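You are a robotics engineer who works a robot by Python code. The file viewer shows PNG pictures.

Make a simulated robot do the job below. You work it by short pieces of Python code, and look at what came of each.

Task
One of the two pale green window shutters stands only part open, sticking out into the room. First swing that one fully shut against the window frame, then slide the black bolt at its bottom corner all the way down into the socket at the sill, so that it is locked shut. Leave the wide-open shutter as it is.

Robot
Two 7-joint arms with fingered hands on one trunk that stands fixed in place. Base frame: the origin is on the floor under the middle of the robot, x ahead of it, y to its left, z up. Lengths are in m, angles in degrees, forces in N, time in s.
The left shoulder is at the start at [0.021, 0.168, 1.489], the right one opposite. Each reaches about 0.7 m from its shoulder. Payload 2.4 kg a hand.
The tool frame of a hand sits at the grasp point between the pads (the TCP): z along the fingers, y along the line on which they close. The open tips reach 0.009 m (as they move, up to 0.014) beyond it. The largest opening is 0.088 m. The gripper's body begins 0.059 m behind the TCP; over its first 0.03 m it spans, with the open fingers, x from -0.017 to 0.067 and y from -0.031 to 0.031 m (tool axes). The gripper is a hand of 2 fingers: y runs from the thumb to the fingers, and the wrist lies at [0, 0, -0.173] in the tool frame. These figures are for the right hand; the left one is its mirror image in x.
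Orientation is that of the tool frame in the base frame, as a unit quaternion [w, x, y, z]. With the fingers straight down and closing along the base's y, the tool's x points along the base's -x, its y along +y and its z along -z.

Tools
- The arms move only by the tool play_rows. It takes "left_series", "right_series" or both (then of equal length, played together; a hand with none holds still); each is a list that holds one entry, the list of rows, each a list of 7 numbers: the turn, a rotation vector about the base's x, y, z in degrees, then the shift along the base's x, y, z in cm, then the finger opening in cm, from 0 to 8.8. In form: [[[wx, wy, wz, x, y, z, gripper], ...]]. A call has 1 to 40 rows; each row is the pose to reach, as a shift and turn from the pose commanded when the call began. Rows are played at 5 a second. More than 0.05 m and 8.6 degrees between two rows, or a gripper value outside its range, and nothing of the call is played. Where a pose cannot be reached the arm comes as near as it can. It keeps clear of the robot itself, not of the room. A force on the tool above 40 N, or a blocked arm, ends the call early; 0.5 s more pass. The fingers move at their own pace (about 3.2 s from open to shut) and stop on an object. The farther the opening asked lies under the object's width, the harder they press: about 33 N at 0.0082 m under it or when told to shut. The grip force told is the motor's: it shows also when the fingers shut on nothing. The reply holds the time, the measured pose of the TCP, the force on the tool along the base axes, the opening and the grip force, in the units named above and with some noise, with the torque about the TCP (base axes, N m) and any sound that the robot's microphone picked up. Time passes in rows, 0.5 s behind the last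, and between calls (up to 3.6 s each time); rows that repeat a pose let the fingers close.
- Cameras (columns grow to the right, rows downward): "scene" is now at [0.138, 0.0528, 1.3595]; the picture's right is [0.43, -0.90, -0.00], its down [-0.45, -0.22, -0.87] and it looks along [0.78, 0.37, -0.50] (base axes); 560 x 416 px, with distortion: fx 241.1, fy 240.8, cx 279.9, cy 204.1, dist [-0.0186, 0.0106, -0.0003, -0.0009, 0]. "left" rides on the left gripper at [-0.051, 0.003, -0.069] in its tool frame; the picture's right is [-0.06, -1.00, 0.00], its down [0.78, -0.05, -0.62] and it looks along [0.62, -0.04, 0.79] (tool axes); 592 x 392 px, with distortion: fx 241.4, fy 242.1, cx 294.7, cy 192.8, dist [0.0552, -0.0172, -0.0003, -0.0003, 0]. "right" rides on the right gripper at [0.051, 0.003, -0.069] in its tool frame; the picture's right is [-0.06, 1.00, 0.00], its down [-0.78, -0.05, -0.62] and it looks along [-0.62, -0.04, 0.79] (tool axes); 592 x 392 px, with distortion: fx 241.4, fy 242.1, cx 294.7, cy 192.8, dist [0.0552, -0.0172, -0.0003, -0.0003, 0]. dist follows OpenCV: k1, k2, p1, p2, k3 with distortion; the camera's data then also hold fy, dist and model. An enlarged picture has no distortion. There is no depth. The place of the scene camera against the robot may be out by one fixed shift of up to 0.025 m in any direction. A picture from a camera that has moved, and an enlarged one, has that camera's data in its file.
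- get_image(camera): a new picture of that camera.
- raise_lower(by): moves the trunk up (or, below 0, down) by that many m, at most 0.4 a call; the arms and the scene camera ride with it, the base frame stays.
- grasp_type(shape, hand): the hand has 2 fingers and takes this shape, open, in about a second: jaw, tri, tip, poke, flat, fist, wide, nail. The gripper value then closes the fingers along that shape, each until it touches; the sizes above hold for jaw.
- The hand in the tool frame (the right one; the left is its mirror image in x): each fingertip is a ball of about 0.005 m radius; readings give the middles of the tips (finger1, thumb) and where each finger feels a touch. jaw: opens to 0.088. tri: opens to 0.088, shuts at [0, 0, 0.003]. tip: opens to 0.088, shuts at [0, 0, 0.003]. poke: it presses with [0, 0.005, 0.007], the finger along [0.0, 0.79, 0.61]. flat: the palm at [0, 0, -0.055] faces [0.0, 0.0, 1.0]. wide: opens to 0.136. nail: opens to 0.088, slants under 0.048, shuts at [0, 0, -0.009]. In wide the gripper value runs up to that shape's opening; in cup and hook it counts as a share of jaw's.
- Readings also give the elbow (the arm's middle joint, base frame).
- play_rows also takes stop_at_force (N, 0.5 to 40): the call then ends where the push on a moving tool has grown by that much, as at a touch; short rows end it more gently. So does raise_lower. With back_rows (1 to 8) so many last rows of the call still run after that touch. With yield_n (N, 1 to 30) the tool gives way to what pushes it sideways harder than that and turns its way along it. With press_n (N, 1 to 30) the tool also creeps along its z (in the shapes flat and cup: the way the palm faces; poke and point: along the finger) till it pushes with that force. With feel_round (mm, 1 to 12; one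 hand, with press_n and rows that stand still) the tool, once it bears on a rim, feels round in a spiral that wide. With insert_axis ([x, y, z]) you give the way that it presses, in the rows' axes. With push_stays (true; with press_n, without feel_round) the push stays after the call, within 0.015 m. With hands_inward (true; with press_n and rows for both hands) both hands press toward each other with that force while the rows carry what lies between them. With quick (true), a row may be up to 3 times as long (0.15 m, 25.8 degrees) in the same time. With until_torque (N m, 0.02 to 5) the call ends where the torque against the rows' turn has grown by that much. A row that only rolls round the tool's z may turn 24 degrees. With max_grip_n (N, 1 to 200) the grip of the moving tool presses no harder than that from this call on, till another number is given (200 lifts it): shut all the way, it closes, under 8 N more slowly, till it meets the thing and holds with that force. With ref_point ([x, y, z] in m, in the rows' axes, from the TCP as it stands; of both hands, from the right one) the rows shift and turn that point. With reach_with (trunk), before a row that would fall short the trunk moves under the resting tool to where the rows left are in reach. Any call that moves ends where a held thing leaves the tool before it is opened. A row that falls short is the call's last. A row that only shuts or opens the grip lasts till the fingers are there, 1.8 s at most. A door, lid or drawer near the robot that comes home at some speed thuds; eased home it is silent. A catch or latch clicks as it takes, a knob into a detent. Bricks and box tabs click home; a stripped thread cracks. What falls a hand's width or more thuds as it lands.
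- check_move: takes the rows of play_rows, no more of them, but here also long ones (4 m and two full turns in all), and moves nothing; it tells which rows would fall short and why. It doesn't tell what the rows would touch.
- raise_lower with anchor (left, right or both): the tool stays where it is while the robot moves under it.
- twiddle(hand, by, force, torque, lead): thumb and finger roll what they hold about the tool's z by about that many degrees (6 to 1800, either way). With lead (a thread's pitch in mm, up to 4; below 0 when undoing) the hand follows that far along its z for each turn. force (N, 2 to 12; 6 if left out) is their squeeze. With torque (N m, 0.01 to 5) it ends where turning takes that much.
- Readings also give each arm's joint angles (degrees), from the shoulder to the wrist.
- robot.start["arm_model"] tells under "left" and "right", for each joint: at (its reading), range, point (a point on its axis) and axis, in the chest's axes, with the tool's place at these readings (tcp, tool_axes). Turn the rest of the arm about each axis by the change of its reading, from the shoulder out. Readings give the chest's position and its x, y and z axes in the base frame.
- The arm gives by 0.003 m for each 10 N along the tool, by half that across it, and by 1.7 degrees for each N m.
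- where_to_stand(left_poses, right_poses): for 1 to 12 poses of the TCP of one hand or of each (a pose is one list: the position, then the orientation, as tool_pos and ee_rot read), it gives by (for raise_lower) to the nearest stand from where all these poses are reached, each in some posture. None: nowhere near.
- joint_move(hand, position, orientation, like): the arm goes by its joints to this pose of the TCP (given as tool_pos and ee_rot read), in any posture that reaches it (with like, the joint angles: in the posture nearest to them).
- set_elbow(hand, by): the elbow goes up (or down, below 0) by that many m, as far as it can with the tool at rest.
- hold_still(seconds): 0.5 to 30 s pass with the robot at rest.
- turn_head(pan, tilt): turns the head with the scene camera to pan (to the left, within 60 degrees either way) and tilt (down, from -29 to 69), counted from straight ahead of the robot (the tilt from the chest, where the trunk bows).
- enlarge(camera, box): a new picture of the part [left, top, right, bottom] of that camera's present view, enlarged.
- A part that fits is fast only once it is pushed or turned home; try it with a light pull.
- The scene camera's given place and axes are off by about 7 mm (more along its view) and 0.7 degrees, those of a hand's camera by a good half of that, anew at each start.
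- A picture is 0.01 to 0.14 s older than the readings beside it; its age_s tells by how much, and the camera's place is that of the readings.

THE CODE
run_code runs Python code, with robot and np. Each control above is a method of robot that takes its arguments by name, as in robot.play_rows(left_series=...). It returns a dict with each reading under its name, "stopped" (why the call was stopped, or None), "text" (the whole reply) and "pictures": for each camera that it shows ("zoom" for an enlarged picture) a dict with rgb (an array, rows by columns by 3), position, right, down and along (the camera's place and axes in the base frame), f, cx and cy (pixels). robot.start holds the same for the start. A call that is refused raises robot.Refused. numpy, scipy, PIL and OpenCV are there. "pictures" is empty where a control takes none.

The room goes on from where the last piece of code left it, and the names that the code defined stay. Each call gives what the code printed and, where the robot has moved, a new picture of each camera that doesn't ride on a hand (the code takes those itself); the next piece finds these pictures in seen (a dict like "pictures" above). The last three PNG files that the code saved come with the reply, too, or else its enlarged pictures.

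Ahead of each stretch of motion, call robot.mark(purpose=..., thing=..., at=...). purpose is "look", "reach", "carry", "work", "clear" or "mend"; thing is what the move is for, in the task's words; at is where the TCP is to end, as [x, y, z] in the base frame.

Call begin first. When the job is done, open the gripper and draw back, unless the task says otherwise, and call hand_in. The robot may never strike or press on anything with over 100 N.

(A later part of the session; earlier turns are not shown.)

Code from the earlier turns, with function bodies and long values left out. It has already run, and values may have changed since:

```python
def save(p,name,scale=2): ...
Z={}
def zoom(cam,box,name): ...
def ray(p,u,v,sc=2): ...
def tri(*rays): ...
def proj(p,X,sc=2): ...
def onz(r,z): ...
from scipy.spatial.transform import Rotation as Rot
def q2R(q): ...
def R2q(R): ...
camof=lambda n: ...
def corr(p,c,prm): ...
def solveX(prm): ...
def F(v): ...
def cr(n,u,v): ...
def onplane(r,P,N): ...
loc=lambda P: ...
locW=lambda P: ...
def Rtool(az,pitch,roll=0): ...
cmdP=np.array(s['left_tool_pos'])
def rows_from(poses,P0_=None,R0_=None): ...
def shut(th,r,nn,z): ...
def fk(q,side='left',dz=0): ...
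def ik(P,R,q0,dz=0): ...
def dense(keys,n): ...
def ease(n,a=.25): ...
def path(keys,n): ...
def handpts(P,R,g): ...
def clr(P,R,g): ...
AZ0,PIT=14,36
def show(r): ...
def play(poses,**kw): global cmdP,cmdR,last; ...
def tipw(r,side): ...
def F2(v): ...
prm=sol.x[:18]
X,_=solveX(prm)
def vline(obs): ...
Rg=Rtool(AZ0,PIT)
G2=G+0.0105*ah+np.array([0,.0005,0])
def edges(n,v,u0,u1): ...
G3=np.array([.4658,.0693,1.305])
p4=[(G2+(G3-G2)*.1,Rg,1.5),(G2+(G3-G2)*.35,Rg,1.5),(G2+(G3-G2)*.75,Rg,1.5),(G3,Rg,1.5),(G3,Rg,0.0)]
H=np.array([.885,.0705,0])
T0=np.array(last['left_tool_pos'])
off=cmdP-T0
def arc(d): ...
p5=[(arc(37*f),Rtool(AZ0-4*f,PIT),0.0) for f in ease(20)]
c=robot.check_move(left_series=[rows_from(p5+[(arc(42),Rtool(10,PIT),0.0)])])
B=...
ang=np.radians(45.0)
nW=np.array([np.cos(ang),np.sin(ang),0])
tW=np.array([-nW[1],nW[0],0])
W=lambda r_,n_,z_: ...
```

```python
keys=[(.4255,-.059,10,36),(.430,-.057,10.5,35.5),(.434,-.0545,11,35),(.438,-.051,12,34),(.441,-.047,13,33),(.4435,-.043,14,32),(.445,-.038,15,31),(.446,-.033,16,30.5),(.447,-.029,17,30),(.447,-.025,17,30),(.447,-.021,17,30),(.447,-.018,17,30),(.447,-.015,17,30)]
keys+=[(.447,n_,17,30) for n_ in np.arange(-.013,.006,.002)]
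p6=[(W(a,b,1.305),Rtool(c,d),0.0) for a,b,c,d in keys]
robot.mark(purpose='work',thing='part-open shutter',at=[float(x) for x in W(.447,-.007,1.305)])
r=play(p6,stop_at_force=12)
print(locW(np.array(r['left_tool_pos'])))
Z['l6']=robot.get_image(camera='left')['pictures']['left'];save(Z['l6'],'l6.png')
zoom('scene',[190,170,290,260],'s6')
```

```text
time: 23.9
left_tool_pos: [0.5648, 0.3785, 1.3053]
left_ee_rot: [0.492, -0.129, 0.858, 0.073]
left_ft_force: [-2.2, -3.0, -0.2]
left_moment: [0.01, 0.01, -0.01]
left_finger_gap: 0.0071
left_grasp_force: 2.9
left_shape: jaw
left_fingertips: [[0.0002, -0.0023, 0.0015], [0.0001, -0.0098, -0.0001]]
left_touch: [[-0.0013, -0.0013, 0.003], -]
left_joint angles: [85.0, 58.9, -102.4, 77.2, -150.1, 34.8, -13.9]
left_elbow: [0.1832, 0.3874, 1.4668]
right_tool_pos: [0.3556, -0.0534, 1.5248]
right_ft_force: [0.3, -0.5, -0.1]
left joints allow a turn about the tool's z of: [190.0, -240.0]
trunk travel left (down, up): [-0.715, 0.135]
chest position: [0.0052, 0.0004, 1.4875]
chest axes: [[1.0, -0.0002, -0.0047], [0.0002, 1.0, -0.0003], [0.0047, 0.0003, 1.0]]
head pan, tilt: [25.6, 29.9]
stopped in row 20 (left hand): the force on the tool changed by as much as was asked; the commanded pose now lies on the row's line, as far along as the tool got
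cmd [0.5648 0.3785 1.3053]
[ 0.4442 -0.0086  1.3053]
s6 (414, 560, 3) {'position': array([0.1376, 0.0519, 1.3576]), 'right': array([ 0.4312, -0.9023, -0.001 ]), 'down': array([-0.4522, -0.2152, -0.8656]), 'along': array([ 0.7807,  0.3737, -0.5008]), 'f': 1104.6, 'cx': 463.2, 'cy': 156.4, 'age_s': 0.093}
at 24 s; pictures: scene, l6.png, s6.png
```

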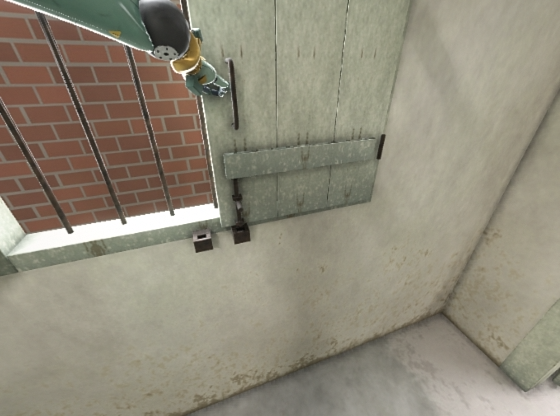

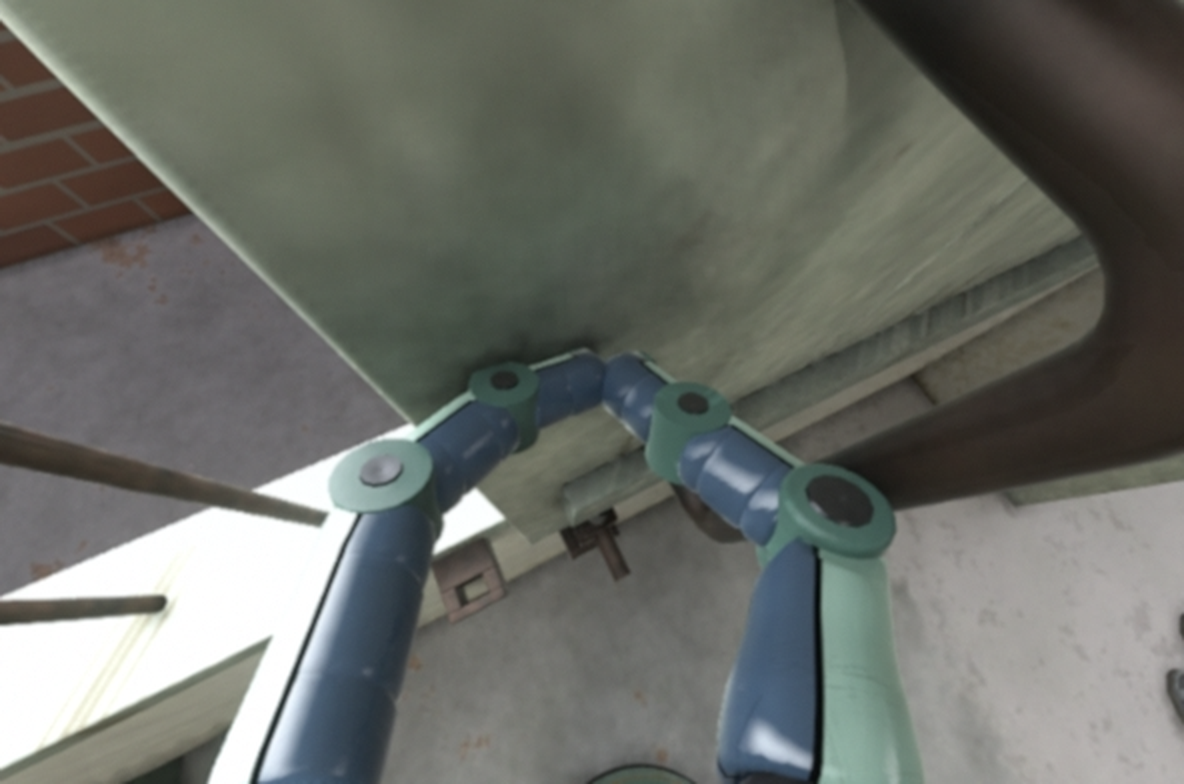

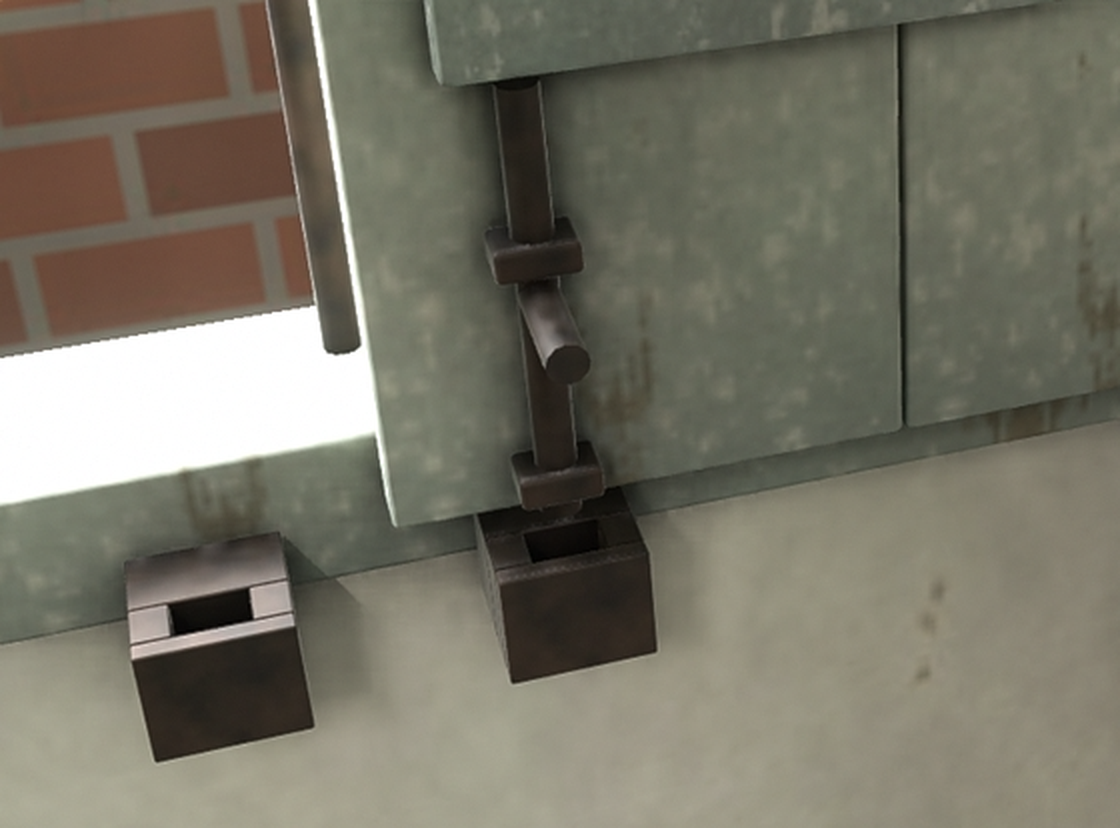

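```python
r6=last
for nm,a,b in [('knob',(568,363),(622,576)),('corner',(395,527),(532,543)),('sTFL',(132,660),(452,622)),('sTFR',(296,627),(506,594))]:
    P,e=tri(cr('s6',*a),cr('l6',*b));print(nm,locW(P),e)
for uv in [(395,527),(470,512),(700,467),(900,430),(1110,390)]: print('bottom edge',locW(onz(cr('s6',*uv),.9855)))
for uv in [(406,550),(916,440)]: print('before',locW(onz(cr('s5',*uv),.9855)))
for uv in [(523,532),(597,518),(531,564),(602,549)]: print('slot',locW(onz(cr('s6',*uv),.9715)))
print('knob',locW(onz(cr('s6',568,363),1.058)),locW(onz(cr('s5',587,384),1.058)))
zoom('scene',[205,120,395,255],'s6b')
zoom('left',[205,225,335,320],'l6z')
zoom('scene',[210,205,265,250],'s6c')
```

```text
knob [ 0.4261 -0.0542  1.0583] [0.0002, 0.0002]
corner [ 0.4719 -0.0054  0.9848] [0.0011, 0.0011]
sTFL [ 0.547  -0.0293  0.9749] [0.0006, 0.0006]
sTFR [ 0.504  -0.0298  0.9751] [0.0005, 0.0005]
bottom edge [ 0.473  -0.0063  0.9855]
bottom edge [ 0.4516 -0.0061  0.9855]
bottom edge [ 0.3833 -0.0061  0.9855]
bottom edge [ 0.3208 -0.0072  0.9855]
bottom edge [ 0.2514 -0.0078  0.9855]
before [ 0.4726 -0.0184  0.9855]
before [ 0.3191 -0.0137  0.9855]
slot [ 0.4367 -0.0013  0.9715]
slot [ 0.4146 -0.0017  0.9715]
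slot [ 0.4374 -0.0178  0.9715]
slot [ 0.4165 -0.0176  0.9715]
knob [ 0.4262 -0.0536  1.058 ] [ 0.4248 -0.0652  1.058 ]
s6b (414, 560, 3) {'position': array([0.1378, 0.0518, 1.3576]), 'right': array([ 0.4313, -0.9022, -0.0011]), 'down': array([-0.4523, -0.2152, -0.8655]), 'along': array([ 0.7806,  0.3738, -0.5009]), 'f': 707.5, 'cx': 220.1, 'cy': 255.7, 'age_s': 0.098}
l6z (393, 592, 3) {'position': array([0.5306, 0.3731, 1.383 ]), 'right': array([ 0.3219, -0.945 ,  0.0575]), 'down': array([-0.8746, -0.3201, -0.3641]), 'along': array([ 0.3624,  0.067 , -0.9296]), 'f': 1016.1, 'cx': 398.5, 'cy': -134.1, 'age_s': 0.088}
s6c (414, 560, 3) {'position': array([0.1378, 0.0518, 1.3576]), 'right': array([ 0.4313, -0.9022, -0.0011]), 'down': array([-0.4523, -0.2152, -0.8655]), 'along': array([ 0.7806,  0.3738, -0.5009]), 'f': 2211.2, 'cx': 669.2, 'cy': -8.5, 'age_s': 0.095}
at 27 s; pictures: s6b.png, l6z.png, s6c.png
```

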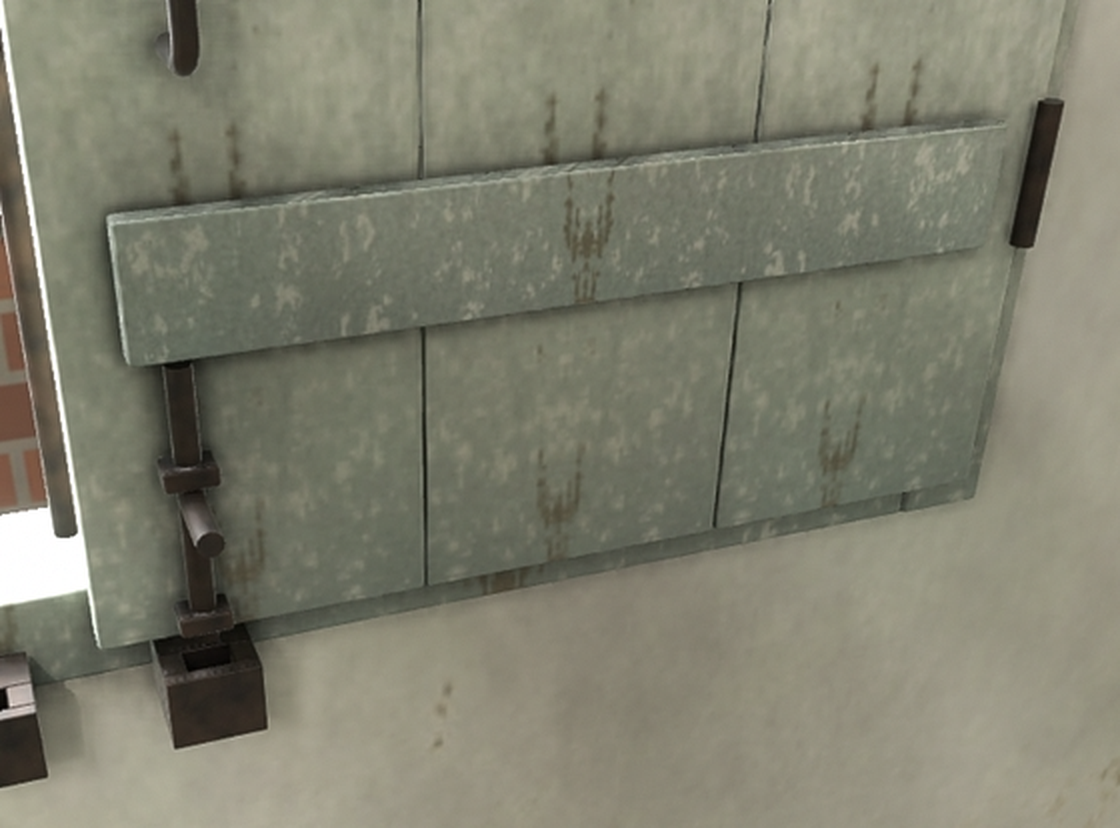

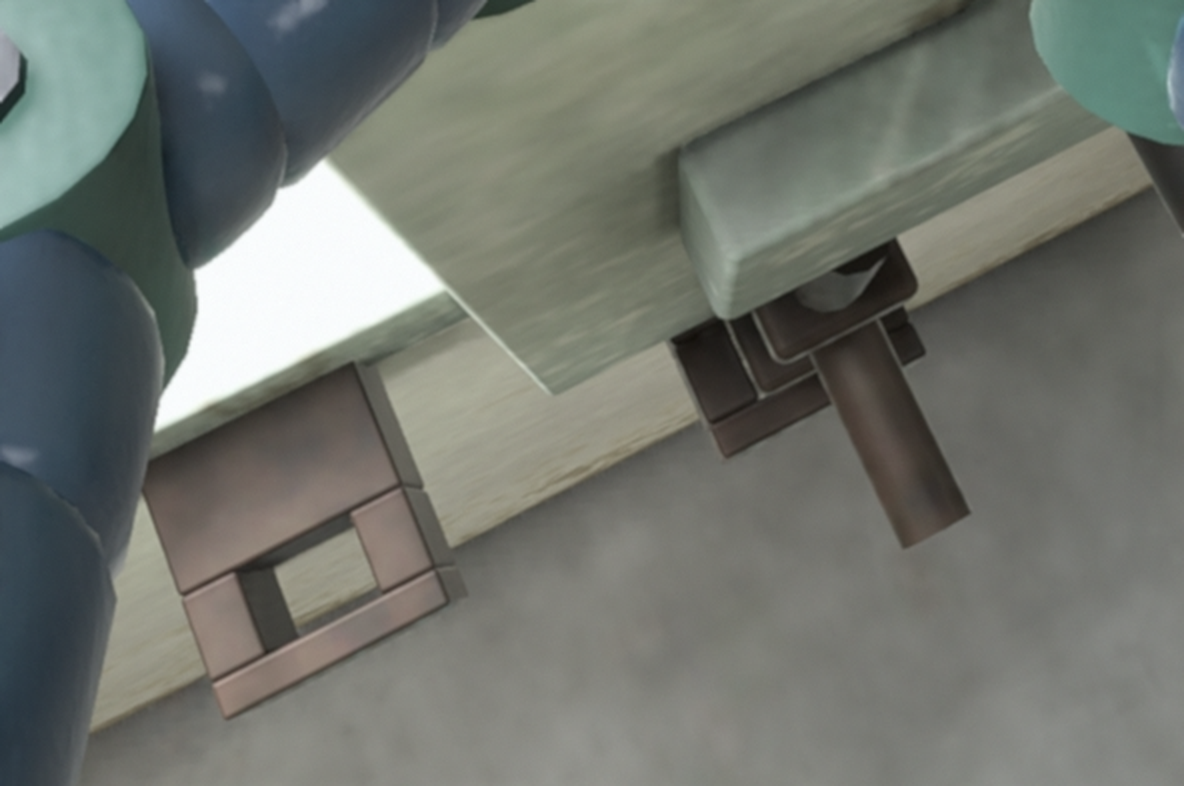

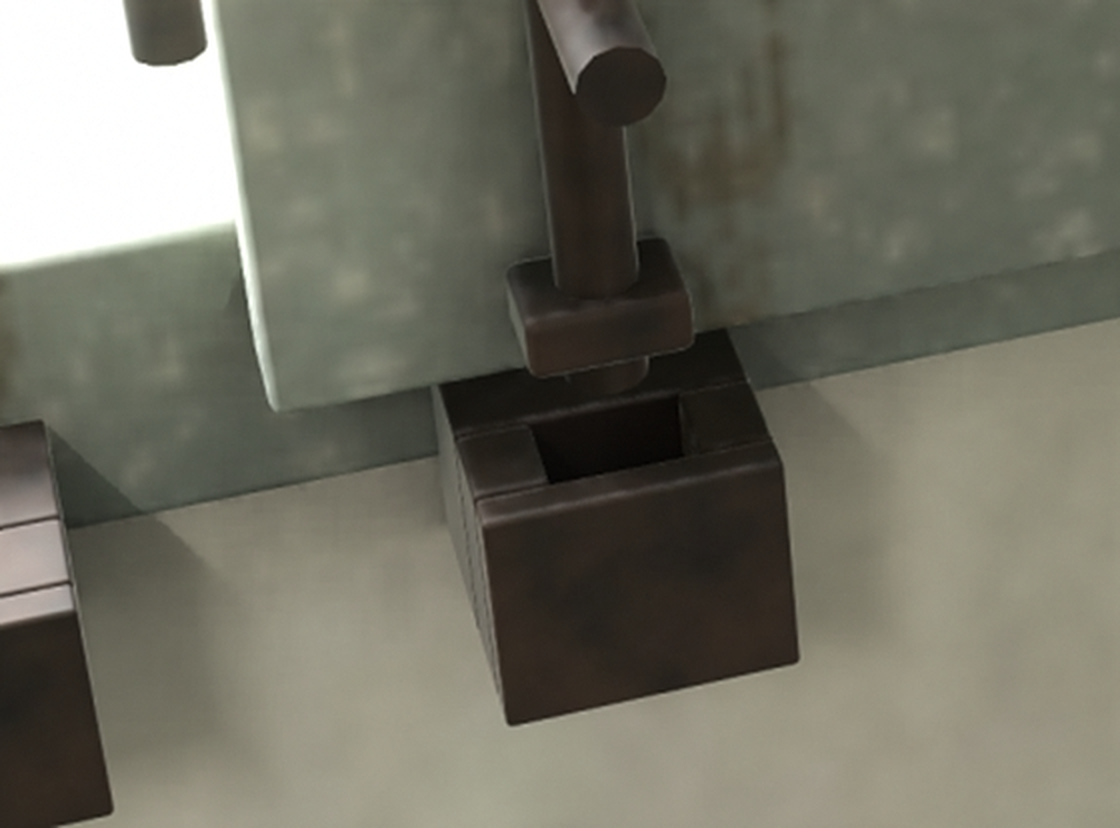

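```python
for az,pit in [(38,30),(38,25),(30,30)]:
    ps=[(W(.458,-.043,1.305),Rtool(20,30),0),(W(.426,-.04,1.295),Rtool(az,pit),0),(W(.426,-.04,1.25),Rtool(az,pit),0),(W(.426,-.04,1.21),Rtool(az,pit),0)]
    print(az,pit,robot.check_move(left_series=[rows_from(ps)])['text'])
c=robot.check_move(left_series=[[[0,0,0,0,0,0,0]]]);print(c['text'],tipw(last,'left'))
```

```text
38 30 every row is in reach
left fingertips at the last pose, as now bent (base frame): [[0.558, 0.344, 1.21], [0.562, 0.337, 1.21]]
38 25 every row is in reach
left fingertips at the last pose, as now bent (base frame): [[0.558, 0.344, 1.21], [0.562, 0.337, 1.21]]
30 30 every row is in reach
left fingertips at the last pose, as now bent (base frame): [[0.558, 0.343, 1.21], [0.561, 0.336, 1.21]]
every row is in reach
left fingertips at the last pose, as now bent (base frame): [[0.567, 0.378, 1.305], [0.568, 0.37, 1.306]] [array([0.5666, 0.3766, 1.3044]), array([0.5675, 0.3691, 1.3053])]
at 29 s; pictures: scene
```

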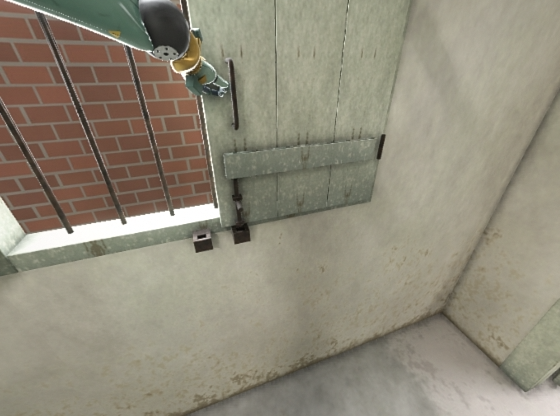

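```python
robot.mark(purpose='reach',thing='black bolt',at=[float(x) for x in W(.426,-.04,1.072)])
p7=[(W(a,b,1.305),Rtool(c,30),0.0) for a,b,c in [(.4455,-.013,17),(.451,-.023,17.5),(.456,-.035,18.5),(.459,-.043,19.5),(.460,-.046,20)]]
r=play(p7)
print(locW(np.array(r['left_tool_pos'])))
if not r['stopped']:
    r=robot.raise_lower(by=-0.21); last=r; print(r['text']); print(locW(np.array(r['left_tool_pos'])))
    cmdP=np.array(r['left_tool_pos']);cmdR=q2R(r['left_ee_rot'])
Z['l7']=robot.get_image(camera='left')['pictures']['left'];save(Z['l7'],'l7.png')
zoom('scene',[180,110,290,200],'s7')
```

```text
time: 31.7
left_tool_pos: [0.5253, 0.3642, 1.3049]
left_ee_rot: [0.493, -0.152, 0.852, 0.086]
left_ft_force: [-0.5, -0.2, 0.2]
left_moment: [0.0, -0.03, 0.0]
left_finger_gap: 0.0083
left_grasp_force: 6.6
left_shape: jaw
left_fingertips: [[-0.0007, 0.0002, 0.0028], [-0.0008, -0.0076, -0.0009]]
left_joint angles: [82.9, 65.0, -99.8, 92.7, -158.3, 46.3, -5.5]
left_elbow: [0.1562, 0.3994, 1.4657]
right_tool_pos: [0.3545, -0.0538, 1.5246]
right_ft_force: [-0.4, -0.8, 0.9]
left joints allow a turn about the tool's z of: [190.0, -220.0]
trunk travel left (down, up): [-0.715, 0.135]
chest position: [0.005, 0.0011, 1.4859]
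chest axes: [[1.0, 0.0, -0.0053], [0.0, 1.0, -0.0011], [0.0053, 0.0011, 1.0]]
head pan, tilt: [25.6, 29.9]
cmd [0.5272 0.3632 1.305 ]
[ 0.462  -0.0467  1.3049]
time: 34.8
left_tool_pos: [0.527, 0.3645, 1.0971]
left_ee_rot: [0.494, -0.152, 0.852, 0.087]
left_ft_force: [0.4, -0.5, 0.5]
left_moment: [0.01, -0.01, -0.04]
left_finger_gap: 0.0089
left_grasp_force: 25.0
left_shape: jaw
left_fingertips: [[-0.0003, -0.001, 0.0006], [0.0006, -0.0062, -0.0018]]
left_joint angles: [54.7, 63.8, -59.7, 94.5, -159.2, 52.0, -22.3]
left_elbow: [0.1465, 0.3998, 1.2018]
right_tool_pos: [0.3541, -0.0529, 1.3159]
right_ee_rot: [-0.001, 0.001, 1.0, -0.001]
right_ft_force: [-0.5, -0.1, 0.0]
right_moment: [0.02, 0.02, -0.05]
right_finger_gap: 0.0878
right_grasp_force: 0.1
right_shape: jaw
right_fingertips: [[0.0003, 0.0485, 0.0044], [0.0002, -0.0502, 0.0037]]
right_joint angles: [112.4, 25.2, -71.9, 91.1, 111.2, -115.3, -16.1]
right_elbow: [0.26, -0.2577, 1.3738]
trunk travel left (down, up): [-0.505, 0.345]
chest position: [0.0107, 0.0009, 1.2747]
chest axes: [[0.9995, 0.0, -0.032], [0.0, 1.0, -0.001], [0.032, 0.001, 0.9995]]
head pan, tilt: [25.6, 29.9]
[ 0.461  -0.0453  1.0971]
s7 (414, 560, 3) {'position': array([0.1392, 0.0527, 1.1464]), 'right': array([ 0.4313, -0.9022, -0.0005]), 'down': array([-0.4526, -0.2159, -0.8652]), 'along': array([ 0.7805,  0.3734, -0.5015]), 'f': 1101.5, 'cx': 485.6, 'cy': 432.1, 'age_s': 0.101}
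at 35 s; pictures: scene, l7.png, s7.png
```

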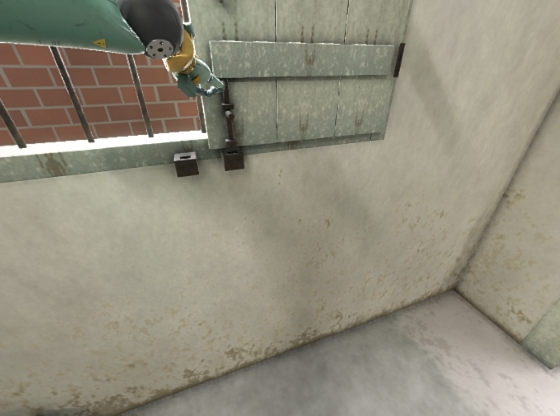

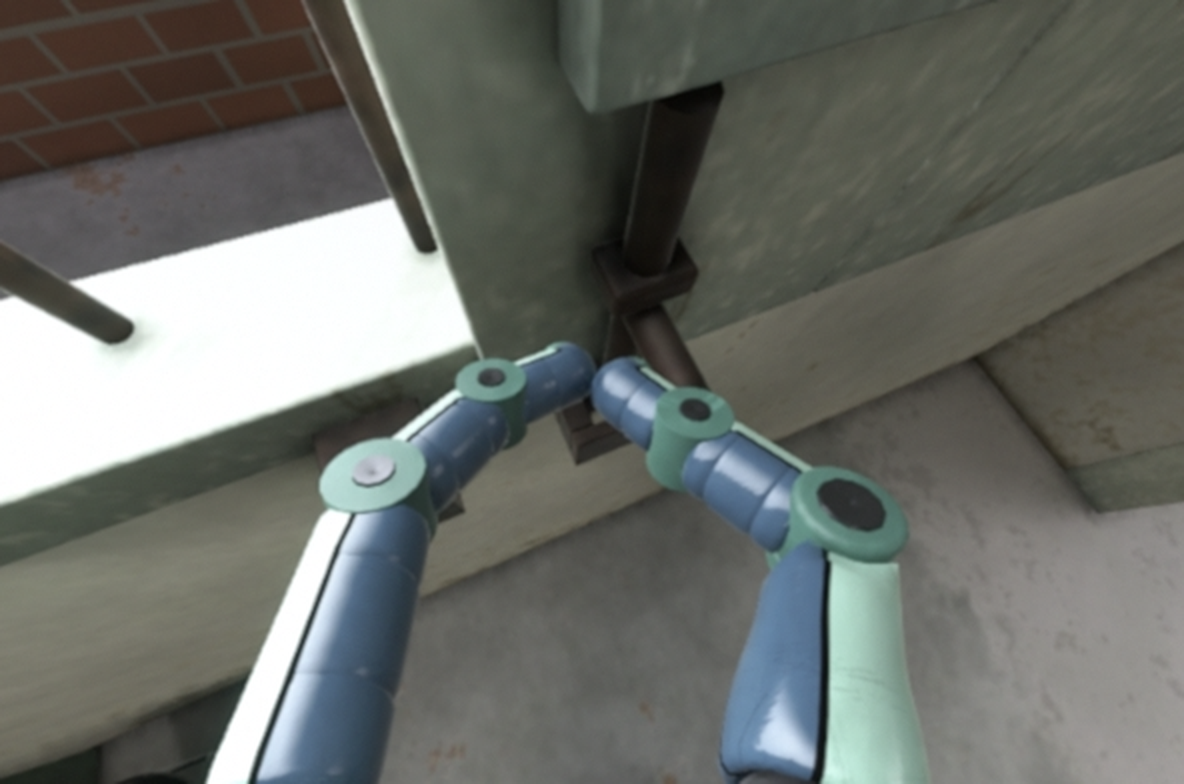

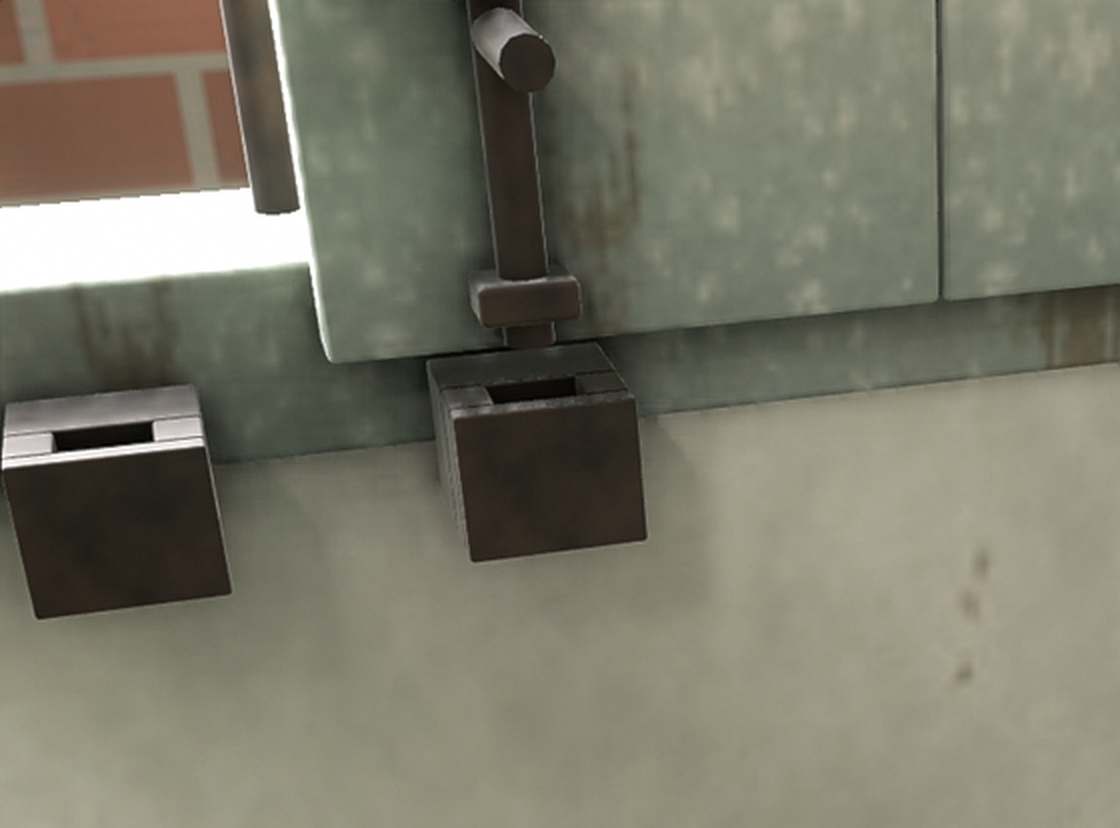

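```python
r7=last
for nm,a,b in [('knob',(568,363),(528,63)),('corner',(395,527),(330,362)),('s2TFL',(499,585),(454,420)),('s2TFR',(650,553),(635,398)),('s2BFL',(513,683),(472,562)),('plank',(902,429),(941,302))]:
    P,e=tri(cr('s6',*a),cr('s7',*b));print(nm,locW(P),e)
for nn in (-.025,-.04,-.054): print(proj(corr(Z['l7'],'left',prm),W(.426,nn,1.058)))
print([proj(corr(Z['l7'],'left',prm),T) for T in tipw(r7,'left')])
zoom('left',[265,105,385,245],'l7z')
zoom('scene',[190,65,270,135],'s7b')
```

```text
knob [ 0.4257 -0.0513  1.0566] [0.0002, 0.0002]
corner [ 0.4727 -0.0024  0.9828] [0.0001, 0.0001]
s2TFL [ 0.4479 -0.0273  0.9735] [0.0002, 0.0002]
s2TFR [ 0.4044 -0.0275  0.974 ] [0.0001, 0.0001]
s2BFL [ 0.4477 -0.027   0.9374] [0.0, 0.0]
plank [ 0.3181 -0.002   0.982 ] [0.0003, 0.0003]
[655.2194 325.3866]
[679.5015 370.8778]
[703.9934 416.5427]
[array([574.3895, 371.5831]), array([603.229, 385.091])]
l7z (393, 592, 3) {'position': array([0.4925, 0.3555, 1.1734]), 'right': array([ 0.3729, -0.9262,  0.0556]), 'down': array([-0.8526, -0.3656, -0.3733]), 'along': array([ 0.3661,  0.0918, -0.9261]), 'f': 683.1, 'cx': 211.0, 'cy': 245.7, 'age_s': 0.087}
s7b (414, 560, 3) {'position': array([0.1392, 0.0527, 1.1464]), 'right': array([ 0.4313, -0.9022, -0.0005]), 'down': array([-0.4526, -0.2159, -0.8652]), 'along': array([ 0.7805,  0.3734, -0.5015]), 'f': 1408.5, 'cx': 572.5, 'cy': 817.9, 'age_s': 0.101}
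at 38 s; pictures: l7z.png, s7b.png
```

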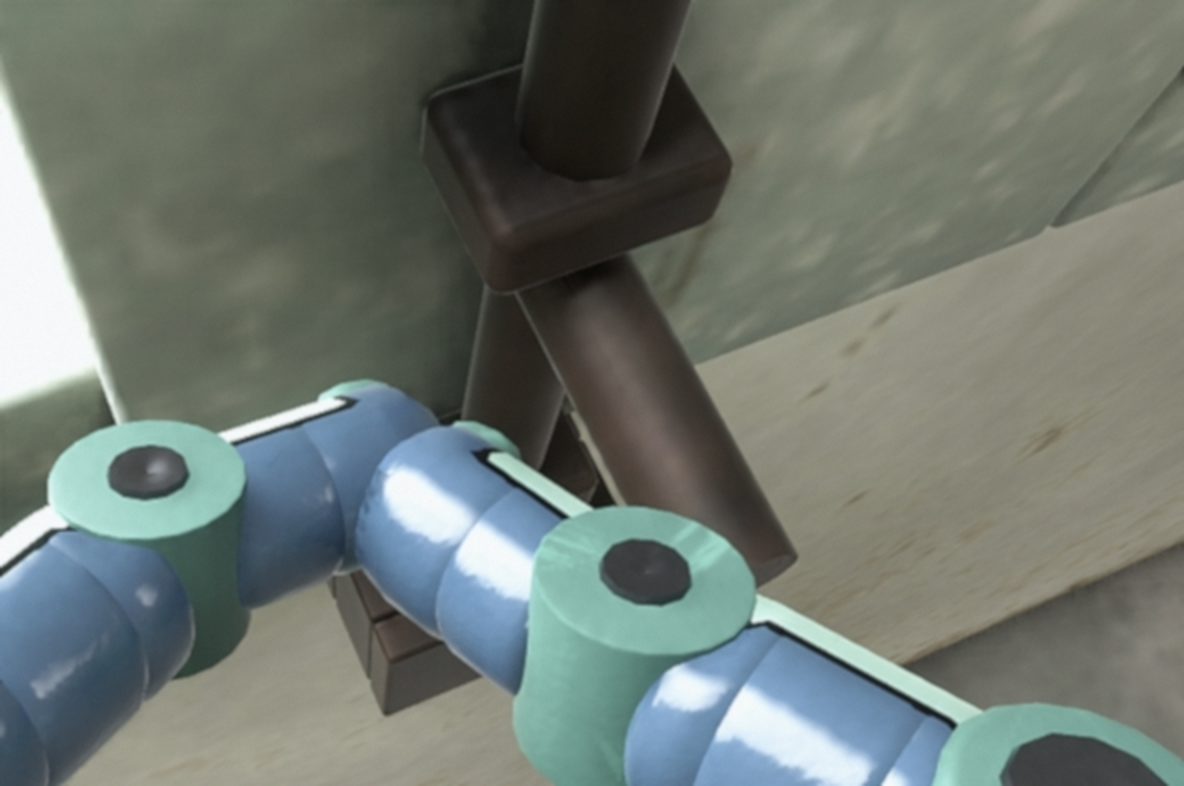

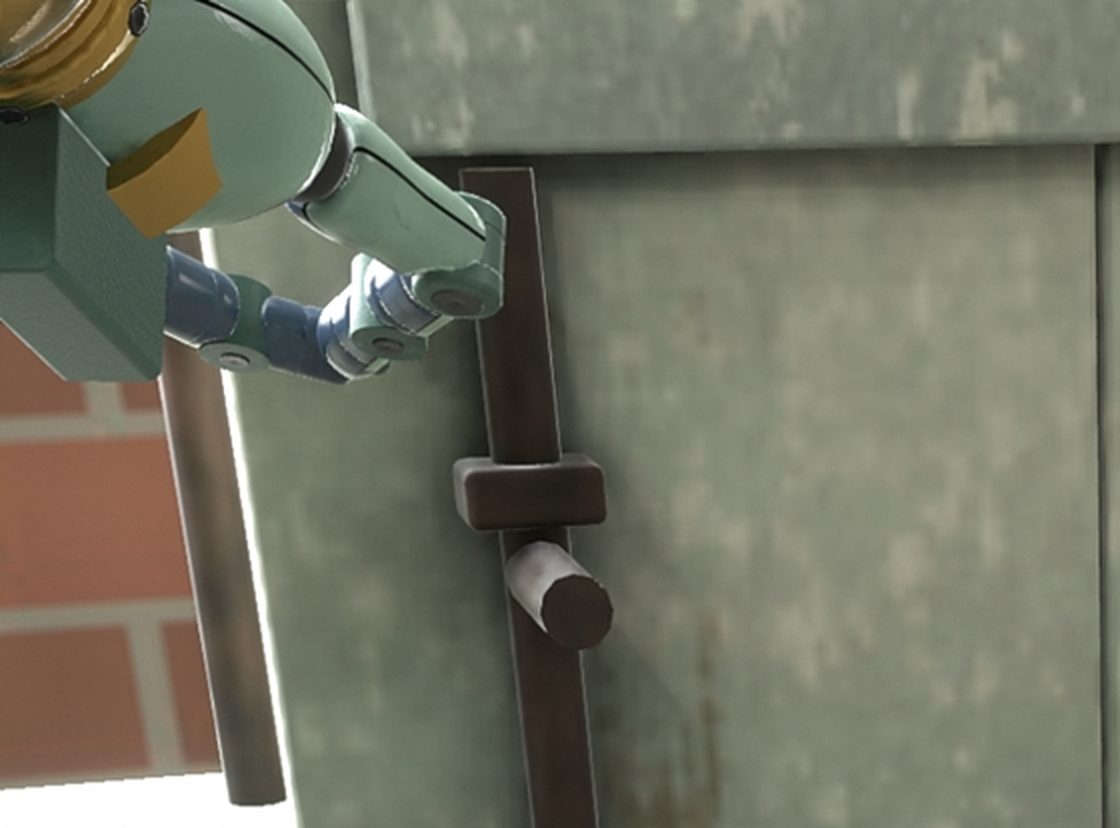

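```python
K,e=tri(cr('l7z',738,585),cr('s7b',578,612));K=locW(K);print('knob',K,e)
Gd,e=tri(cr('l7z',503,235),cr('s7b',467,476));Gd=locW(Gd);print('guide',Gd,e)
assert np.abs(K-[.426,-.052,1.057]).max()<.005
rk,nk=K[0]+.0036,K[1]+.0145
p8=path([[*cmdP,20,30,0],[*W(rk+.008,nk-.002,1.087),34,30,0],[*W(rk,nk,K[2]+.018),39,30,0]],7)
c=robot.check_move(left_series=[rows_from(p8+[(W(rk,nk,1.01),Rtool(39,30),0)])]);print(c['text'])
if 'every row is in reach' in c['text']:
    robot.mark(purpose='reach',thing='black bolt',at=[float(x) for x in p8[-1][0]])
    r=play(p8); print(locW(np.array(r['left_tool_pos'])),[locW(T) for T in tipw(r,'left')])
    zoom('left',[225,120,365,250],'l8z')
    zoom('scene',[190,80,270,150],'s8b')
```

```text
knob [ 0.4264 -0.0551  1.057 ] [0.0003, 0.0003]
guide [ 0.4377 -0.0221  1.0742] [0.0001, 0.0001]
every row is in reach
left fingertips at the last pose, as now bent (base frame): [[0.554, 0.346, 1.008], [0.553, 0.342, 1.01]]
time: 39.8
left_tool_pos: [0.5542, 0.3452, 1.073]
left_ee_rot: [0.472, -0.289, 0.816, 0.168]
left_ft_force: [0.2, 0.0, 0.5]
left_moment: [-0.01, -0.01, -0.02]
left_finger_gap: 0.0078
left_grasp_force: 7.3
left_shape: jaw
left_fingertips: [[-0.0003, -0.001, 0.0006], [0.0003, -0.004, -0.0033]]
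left_joint angles: [70.5, 49.9, -81.9, 81.8, -164.2, 68.7, -0.4]
left_elbow: [0.2099, 0.3591, 1.2119]
right_tool_pos: [0.3543, -0.0528, 1.3154]
right_ft_force: [-0.4, -1.1, 0.0]
left joints allow a turn about the tool's z of: [200.0, -170.0]
trunk travel left (down, up): [-0.505, 0.345]
chest position: [0.0123, -0.0006, 1.2772]
chest axes: [[0.9995, 0.0, -0.0321], [0.0, 1.0, -0.0008], [0.0321, 0.0008, 0.9995]]
head pan, tilt: [25.6, 29.9]
cmd [0.5522 0.3459 1.075 ]
[ 0.4282 -0.0397  1.073 ] [array([ 0.4271, -0.0391,  1.073 ]), array([ 0.4245, -0.0431,  1.0744])]
l8z (393, 592, 3) {'position': array([0.5242, 0.3268, 1.1506]), 'right': array([ 0.6517, -0.7566,  0.0538]), 'down': array([-0.6899, -0.6207, -0.3723]), 'along': array([ 0.3151,  0.2055, -0.9266]), 'f': 734.1, 'cx': 295.0, 'cy': 219.5, 'age_s': 0.087}
s8b (414, 560, 3) {'position': array([0.1395, 0.0524, 1.1475]), 'right': array([ 0.4313, -0.9022, -0.0008]), 'down': array([-0.4529, -0.2157, -0.8651]), 'along': array([ 0.7803,  0.3735, -0.5016]), 'f': 1411.9, 'cx': 573.1, 'cy': 731.1, 'age_s': 0.098}
at 40 s; pictures: scene, l8z.png, s8b.png
```

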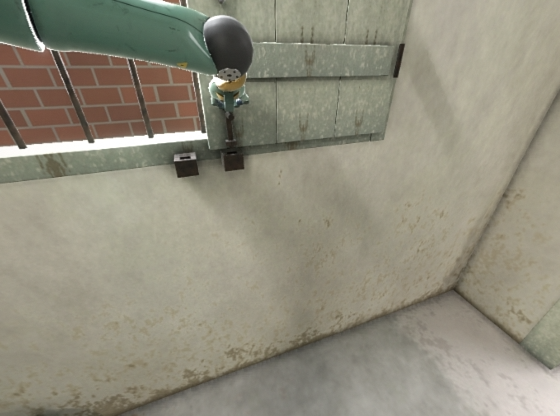

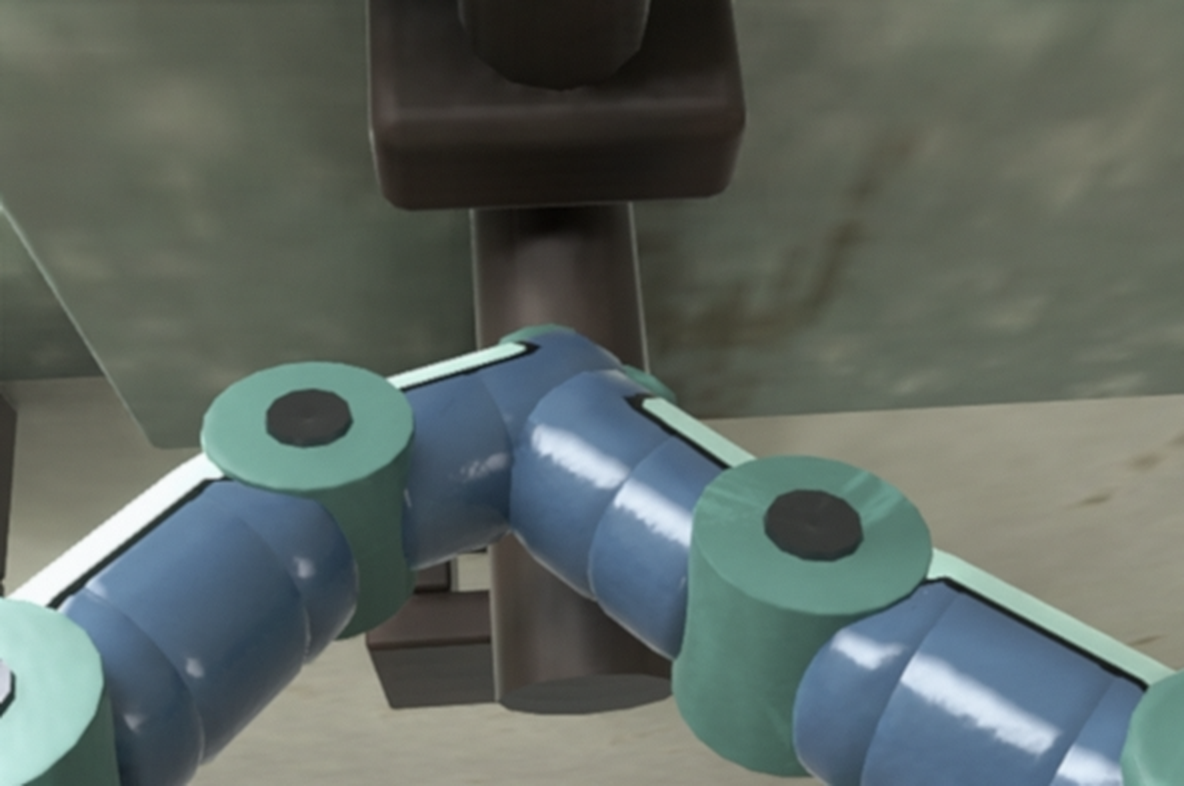

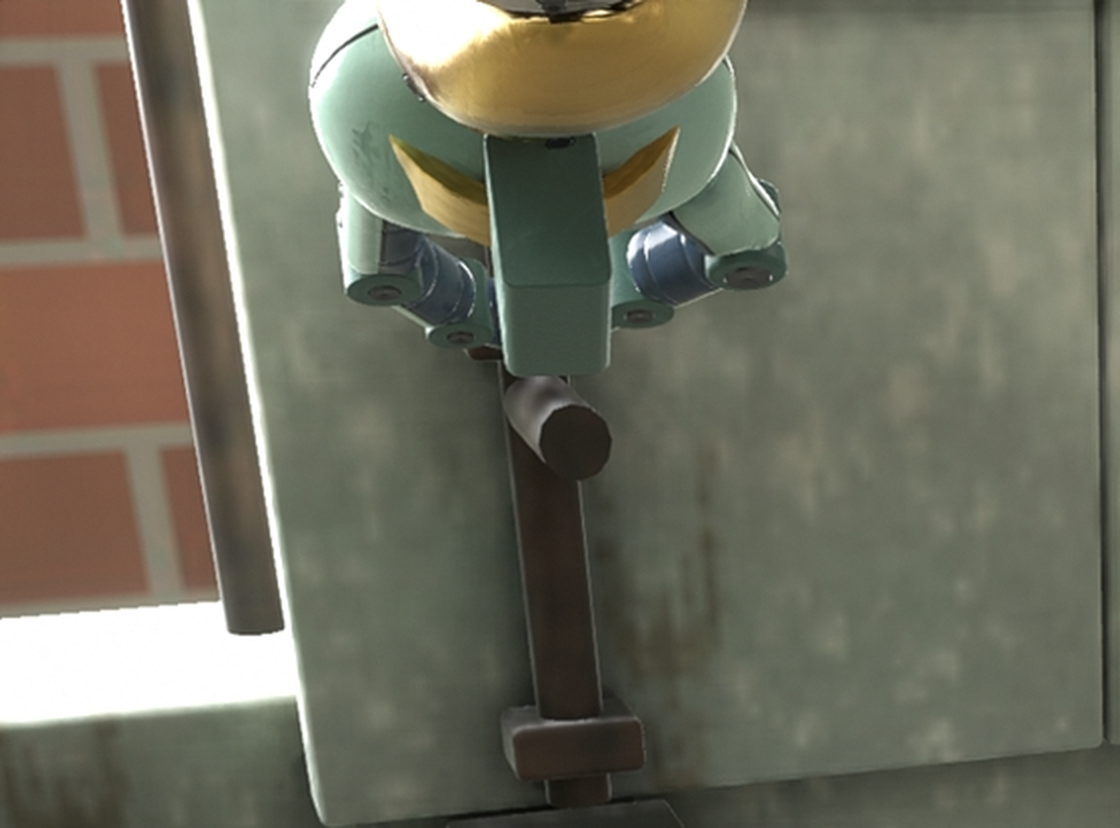

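```python
zs=list(np.arange(1.072,1.0315,-.004))+list(np.arange(1.029,1.006,-.0025))
p9=[(W(rk,nk+min(.004,.0008*(i+1)),z),Rtool(39,30),0.0) for i,z in enumerate(zs)]
robot.mark(purpose='work',thing='black bolt',at=[float(x) for x in W(rk,nk+.004,1.02)])
r=play(p9,stop_at_force=20); print(locW(np.array(r['left_tool_pos'])),[locW(T) for T in tipw(r,'left')])
zoom('left',[205,100,385,290],'l9z')
zoom('scene',[190,110,275,190],'s9b')
```

```text
time: 44.6
left_tool_pos: [0.5545, 0.3489, 1.0207]
left_ee_rot: [0.475, -0.29, 0.814, 0.169]
left_ft_force: [-1.5, 0.6, 5.6]
left_moment: [0.03, -0.06, -0.02]
left_finger_gap: 0.0002
left_grasp_force: 4.7
left_shape: jaw
left_fingertips: [[0.0003, 0.002, 0.0047], [0.0009, -0.0052, 0.0016]]
left_joint angles: [75.3, 45.8, -99.8, 73.8, -163.8, 61.2, 12.9]
left_elbow: [0.2256, 0.3417, 1.2115]
right_tool_pos: [0.3548, -0.053, 1.3148]
right_ft_force: [0.3, 0.9, -0.1]
left joints allow a turn about the tool's z of: [210.0, -160.0]
trunk travel left (down, up): [-0.504, 0.346]
chest position: [0.01, 0.0008, 1.2759]
chest axes: [[0.9995, 0.0, -0.0316], [0.0, 1.0, -0.0004], [0.0316, 0.0004, 0.9995]]
head pan, tilt: [25.6, 29.9]
stopped in row 19 (left hand): the force on the tool changed by as much as was asked; the commanded pose now lies on the row's line, as far along as the tool got
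cmd [0.5545 0.3489 1.0207]
[ 0.4306 -0.0368  1.0207] [array([ 0.4321, -0.0327,  1.0181]), array([ 0.4253, -0.0364,  1.0191])]
l9z (393, 592, 3) {'position': array([0.5255, 0.3293, 1.1   ]), 'right': array([ 0.6535, -0.7549,  0.0547]), 'down': array([-0.686 , -0.6214, -0.3784]), 'along': array([ 0.3197,  0.2097, -0.9241]), 'f': 504.2, 'cx': 295.3, 'cy': 191.7, 'age_s': 0.089}
s9b (414, 560, 3) {'position': array([0.1385, 0.052 , 1.146 ]), 'right': array([ 0.4313, -0.9022, -0.0008]), 'down': array([-0.4521, -0.2154, -0.8656]), 'along': array([ 0.7808,  0.3737, -0.5008]), 'f': 1240.1, 'cx': 524.4, 'cy': 486.0, 'age_s': 0.099}
at 45 s; pictures: scene, l9z.png, s9b.png
```

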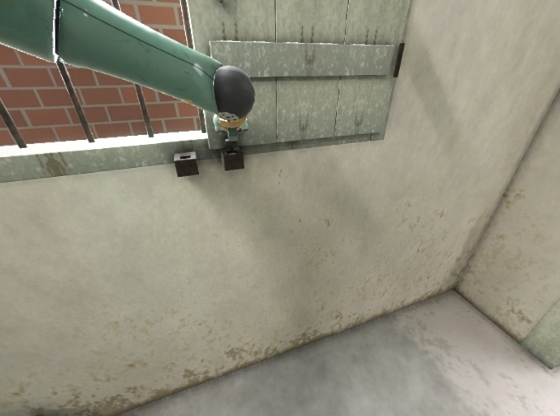

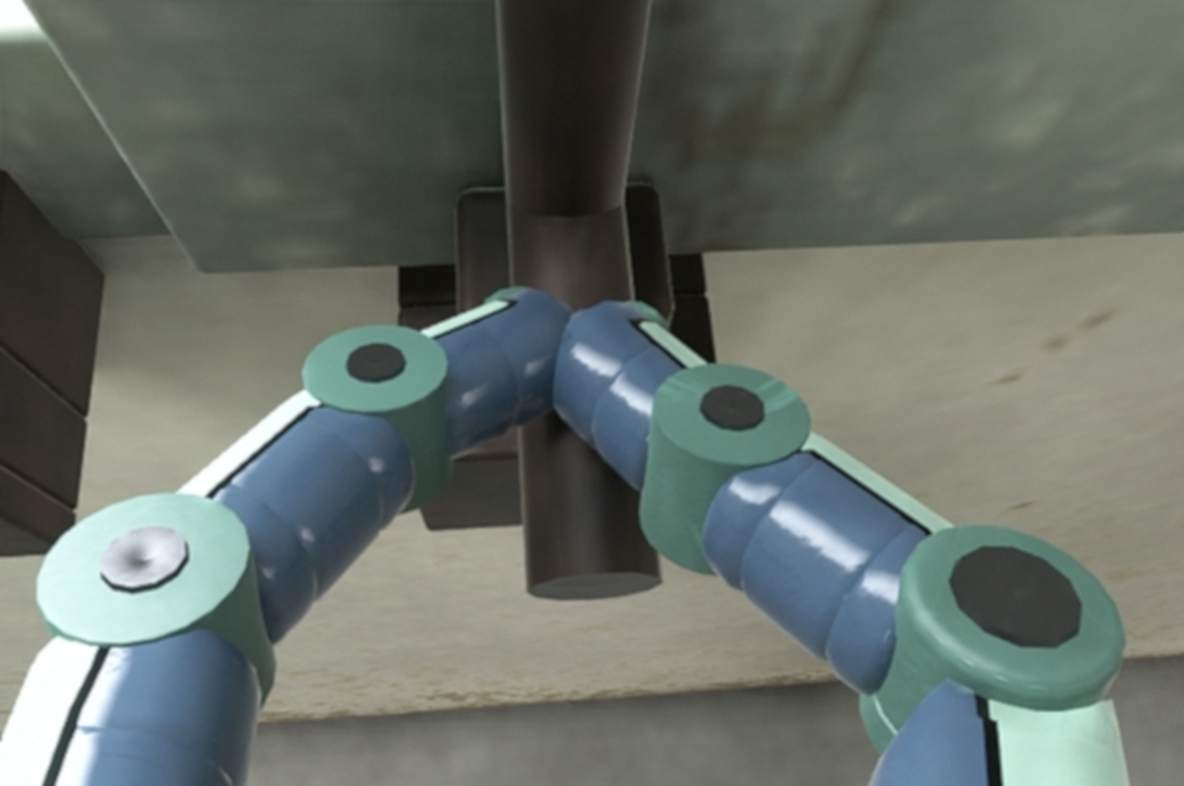

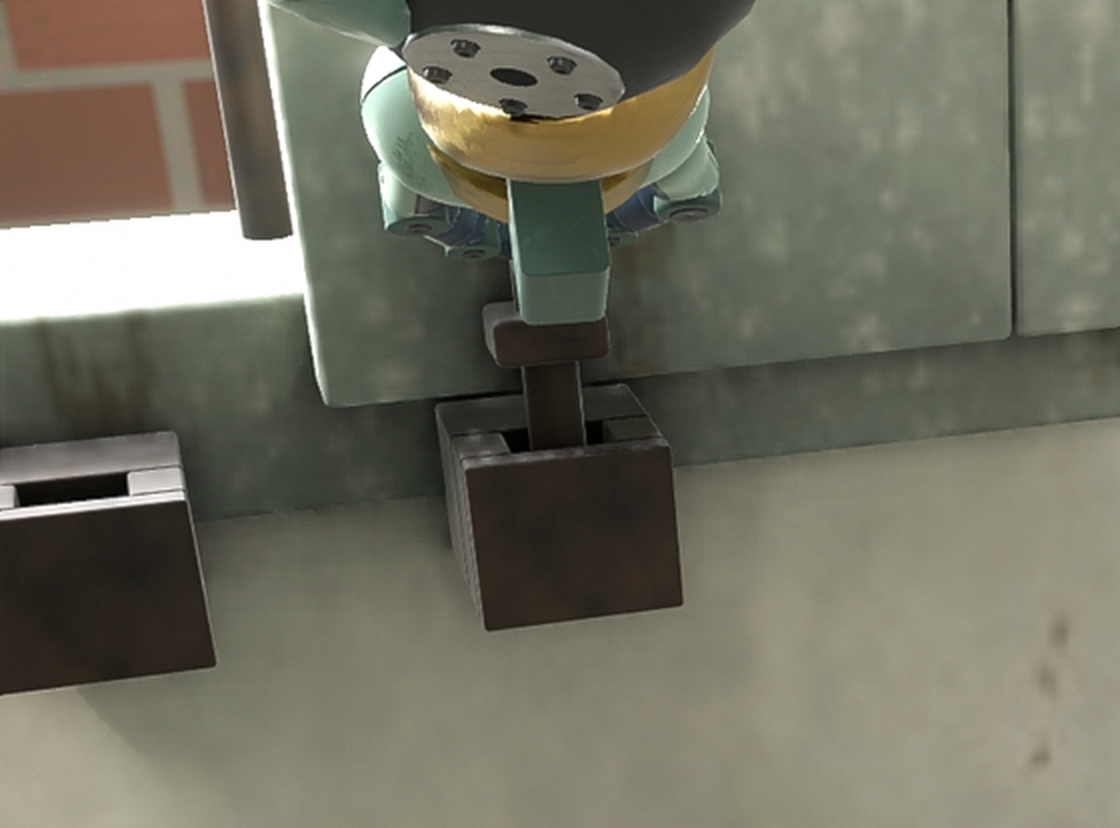

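```python
a=locW(onplane(cr('l8z',584,692),W(0,-.054,0),nW)); b=locW(onplane(cr('l9z',594,586),W(0,-.054,0),nW)); print(a,b,a[2]-b[2])
for n,e1,e2 in [('l8z',(496,699),(673,686)),('l9z',(528,591),(661,580))]:
    o,d1=cr(n,*e1);_,d2=cr(n,*e2);D=.012/np.arccos(d1@d2);print(locW(o+D*(d1+d2)/2))
print('lower guide top',locW(onplane(cr('s8b',580,722),W(0,-.022,0),nW)),'upper guide bottom',locW(onplane(cr('s7b',540,528),W(0,-.022,0),nW)))
print('bolt tip before',locW(onplane(cr('s8b',580,806),W(0,-.017,0),nW)))
```

```text
[ 0.4261 -0.054   1.0595] [ 0.4266 -0.054   1.0122] 0.04732820618543432
[ 0.4257 -0.053   1.0546]
[ 0.4265 -0.0539  1.0117]
lower guide top [ 0.4257 -0.022   1.0026] upper guide bottom [ 0.4263 -0.022   1.0653]
bolt tip before [ 0.4267 -0.017   0.9856]
at 45 s; pictures: none, as the robot has not moved
```

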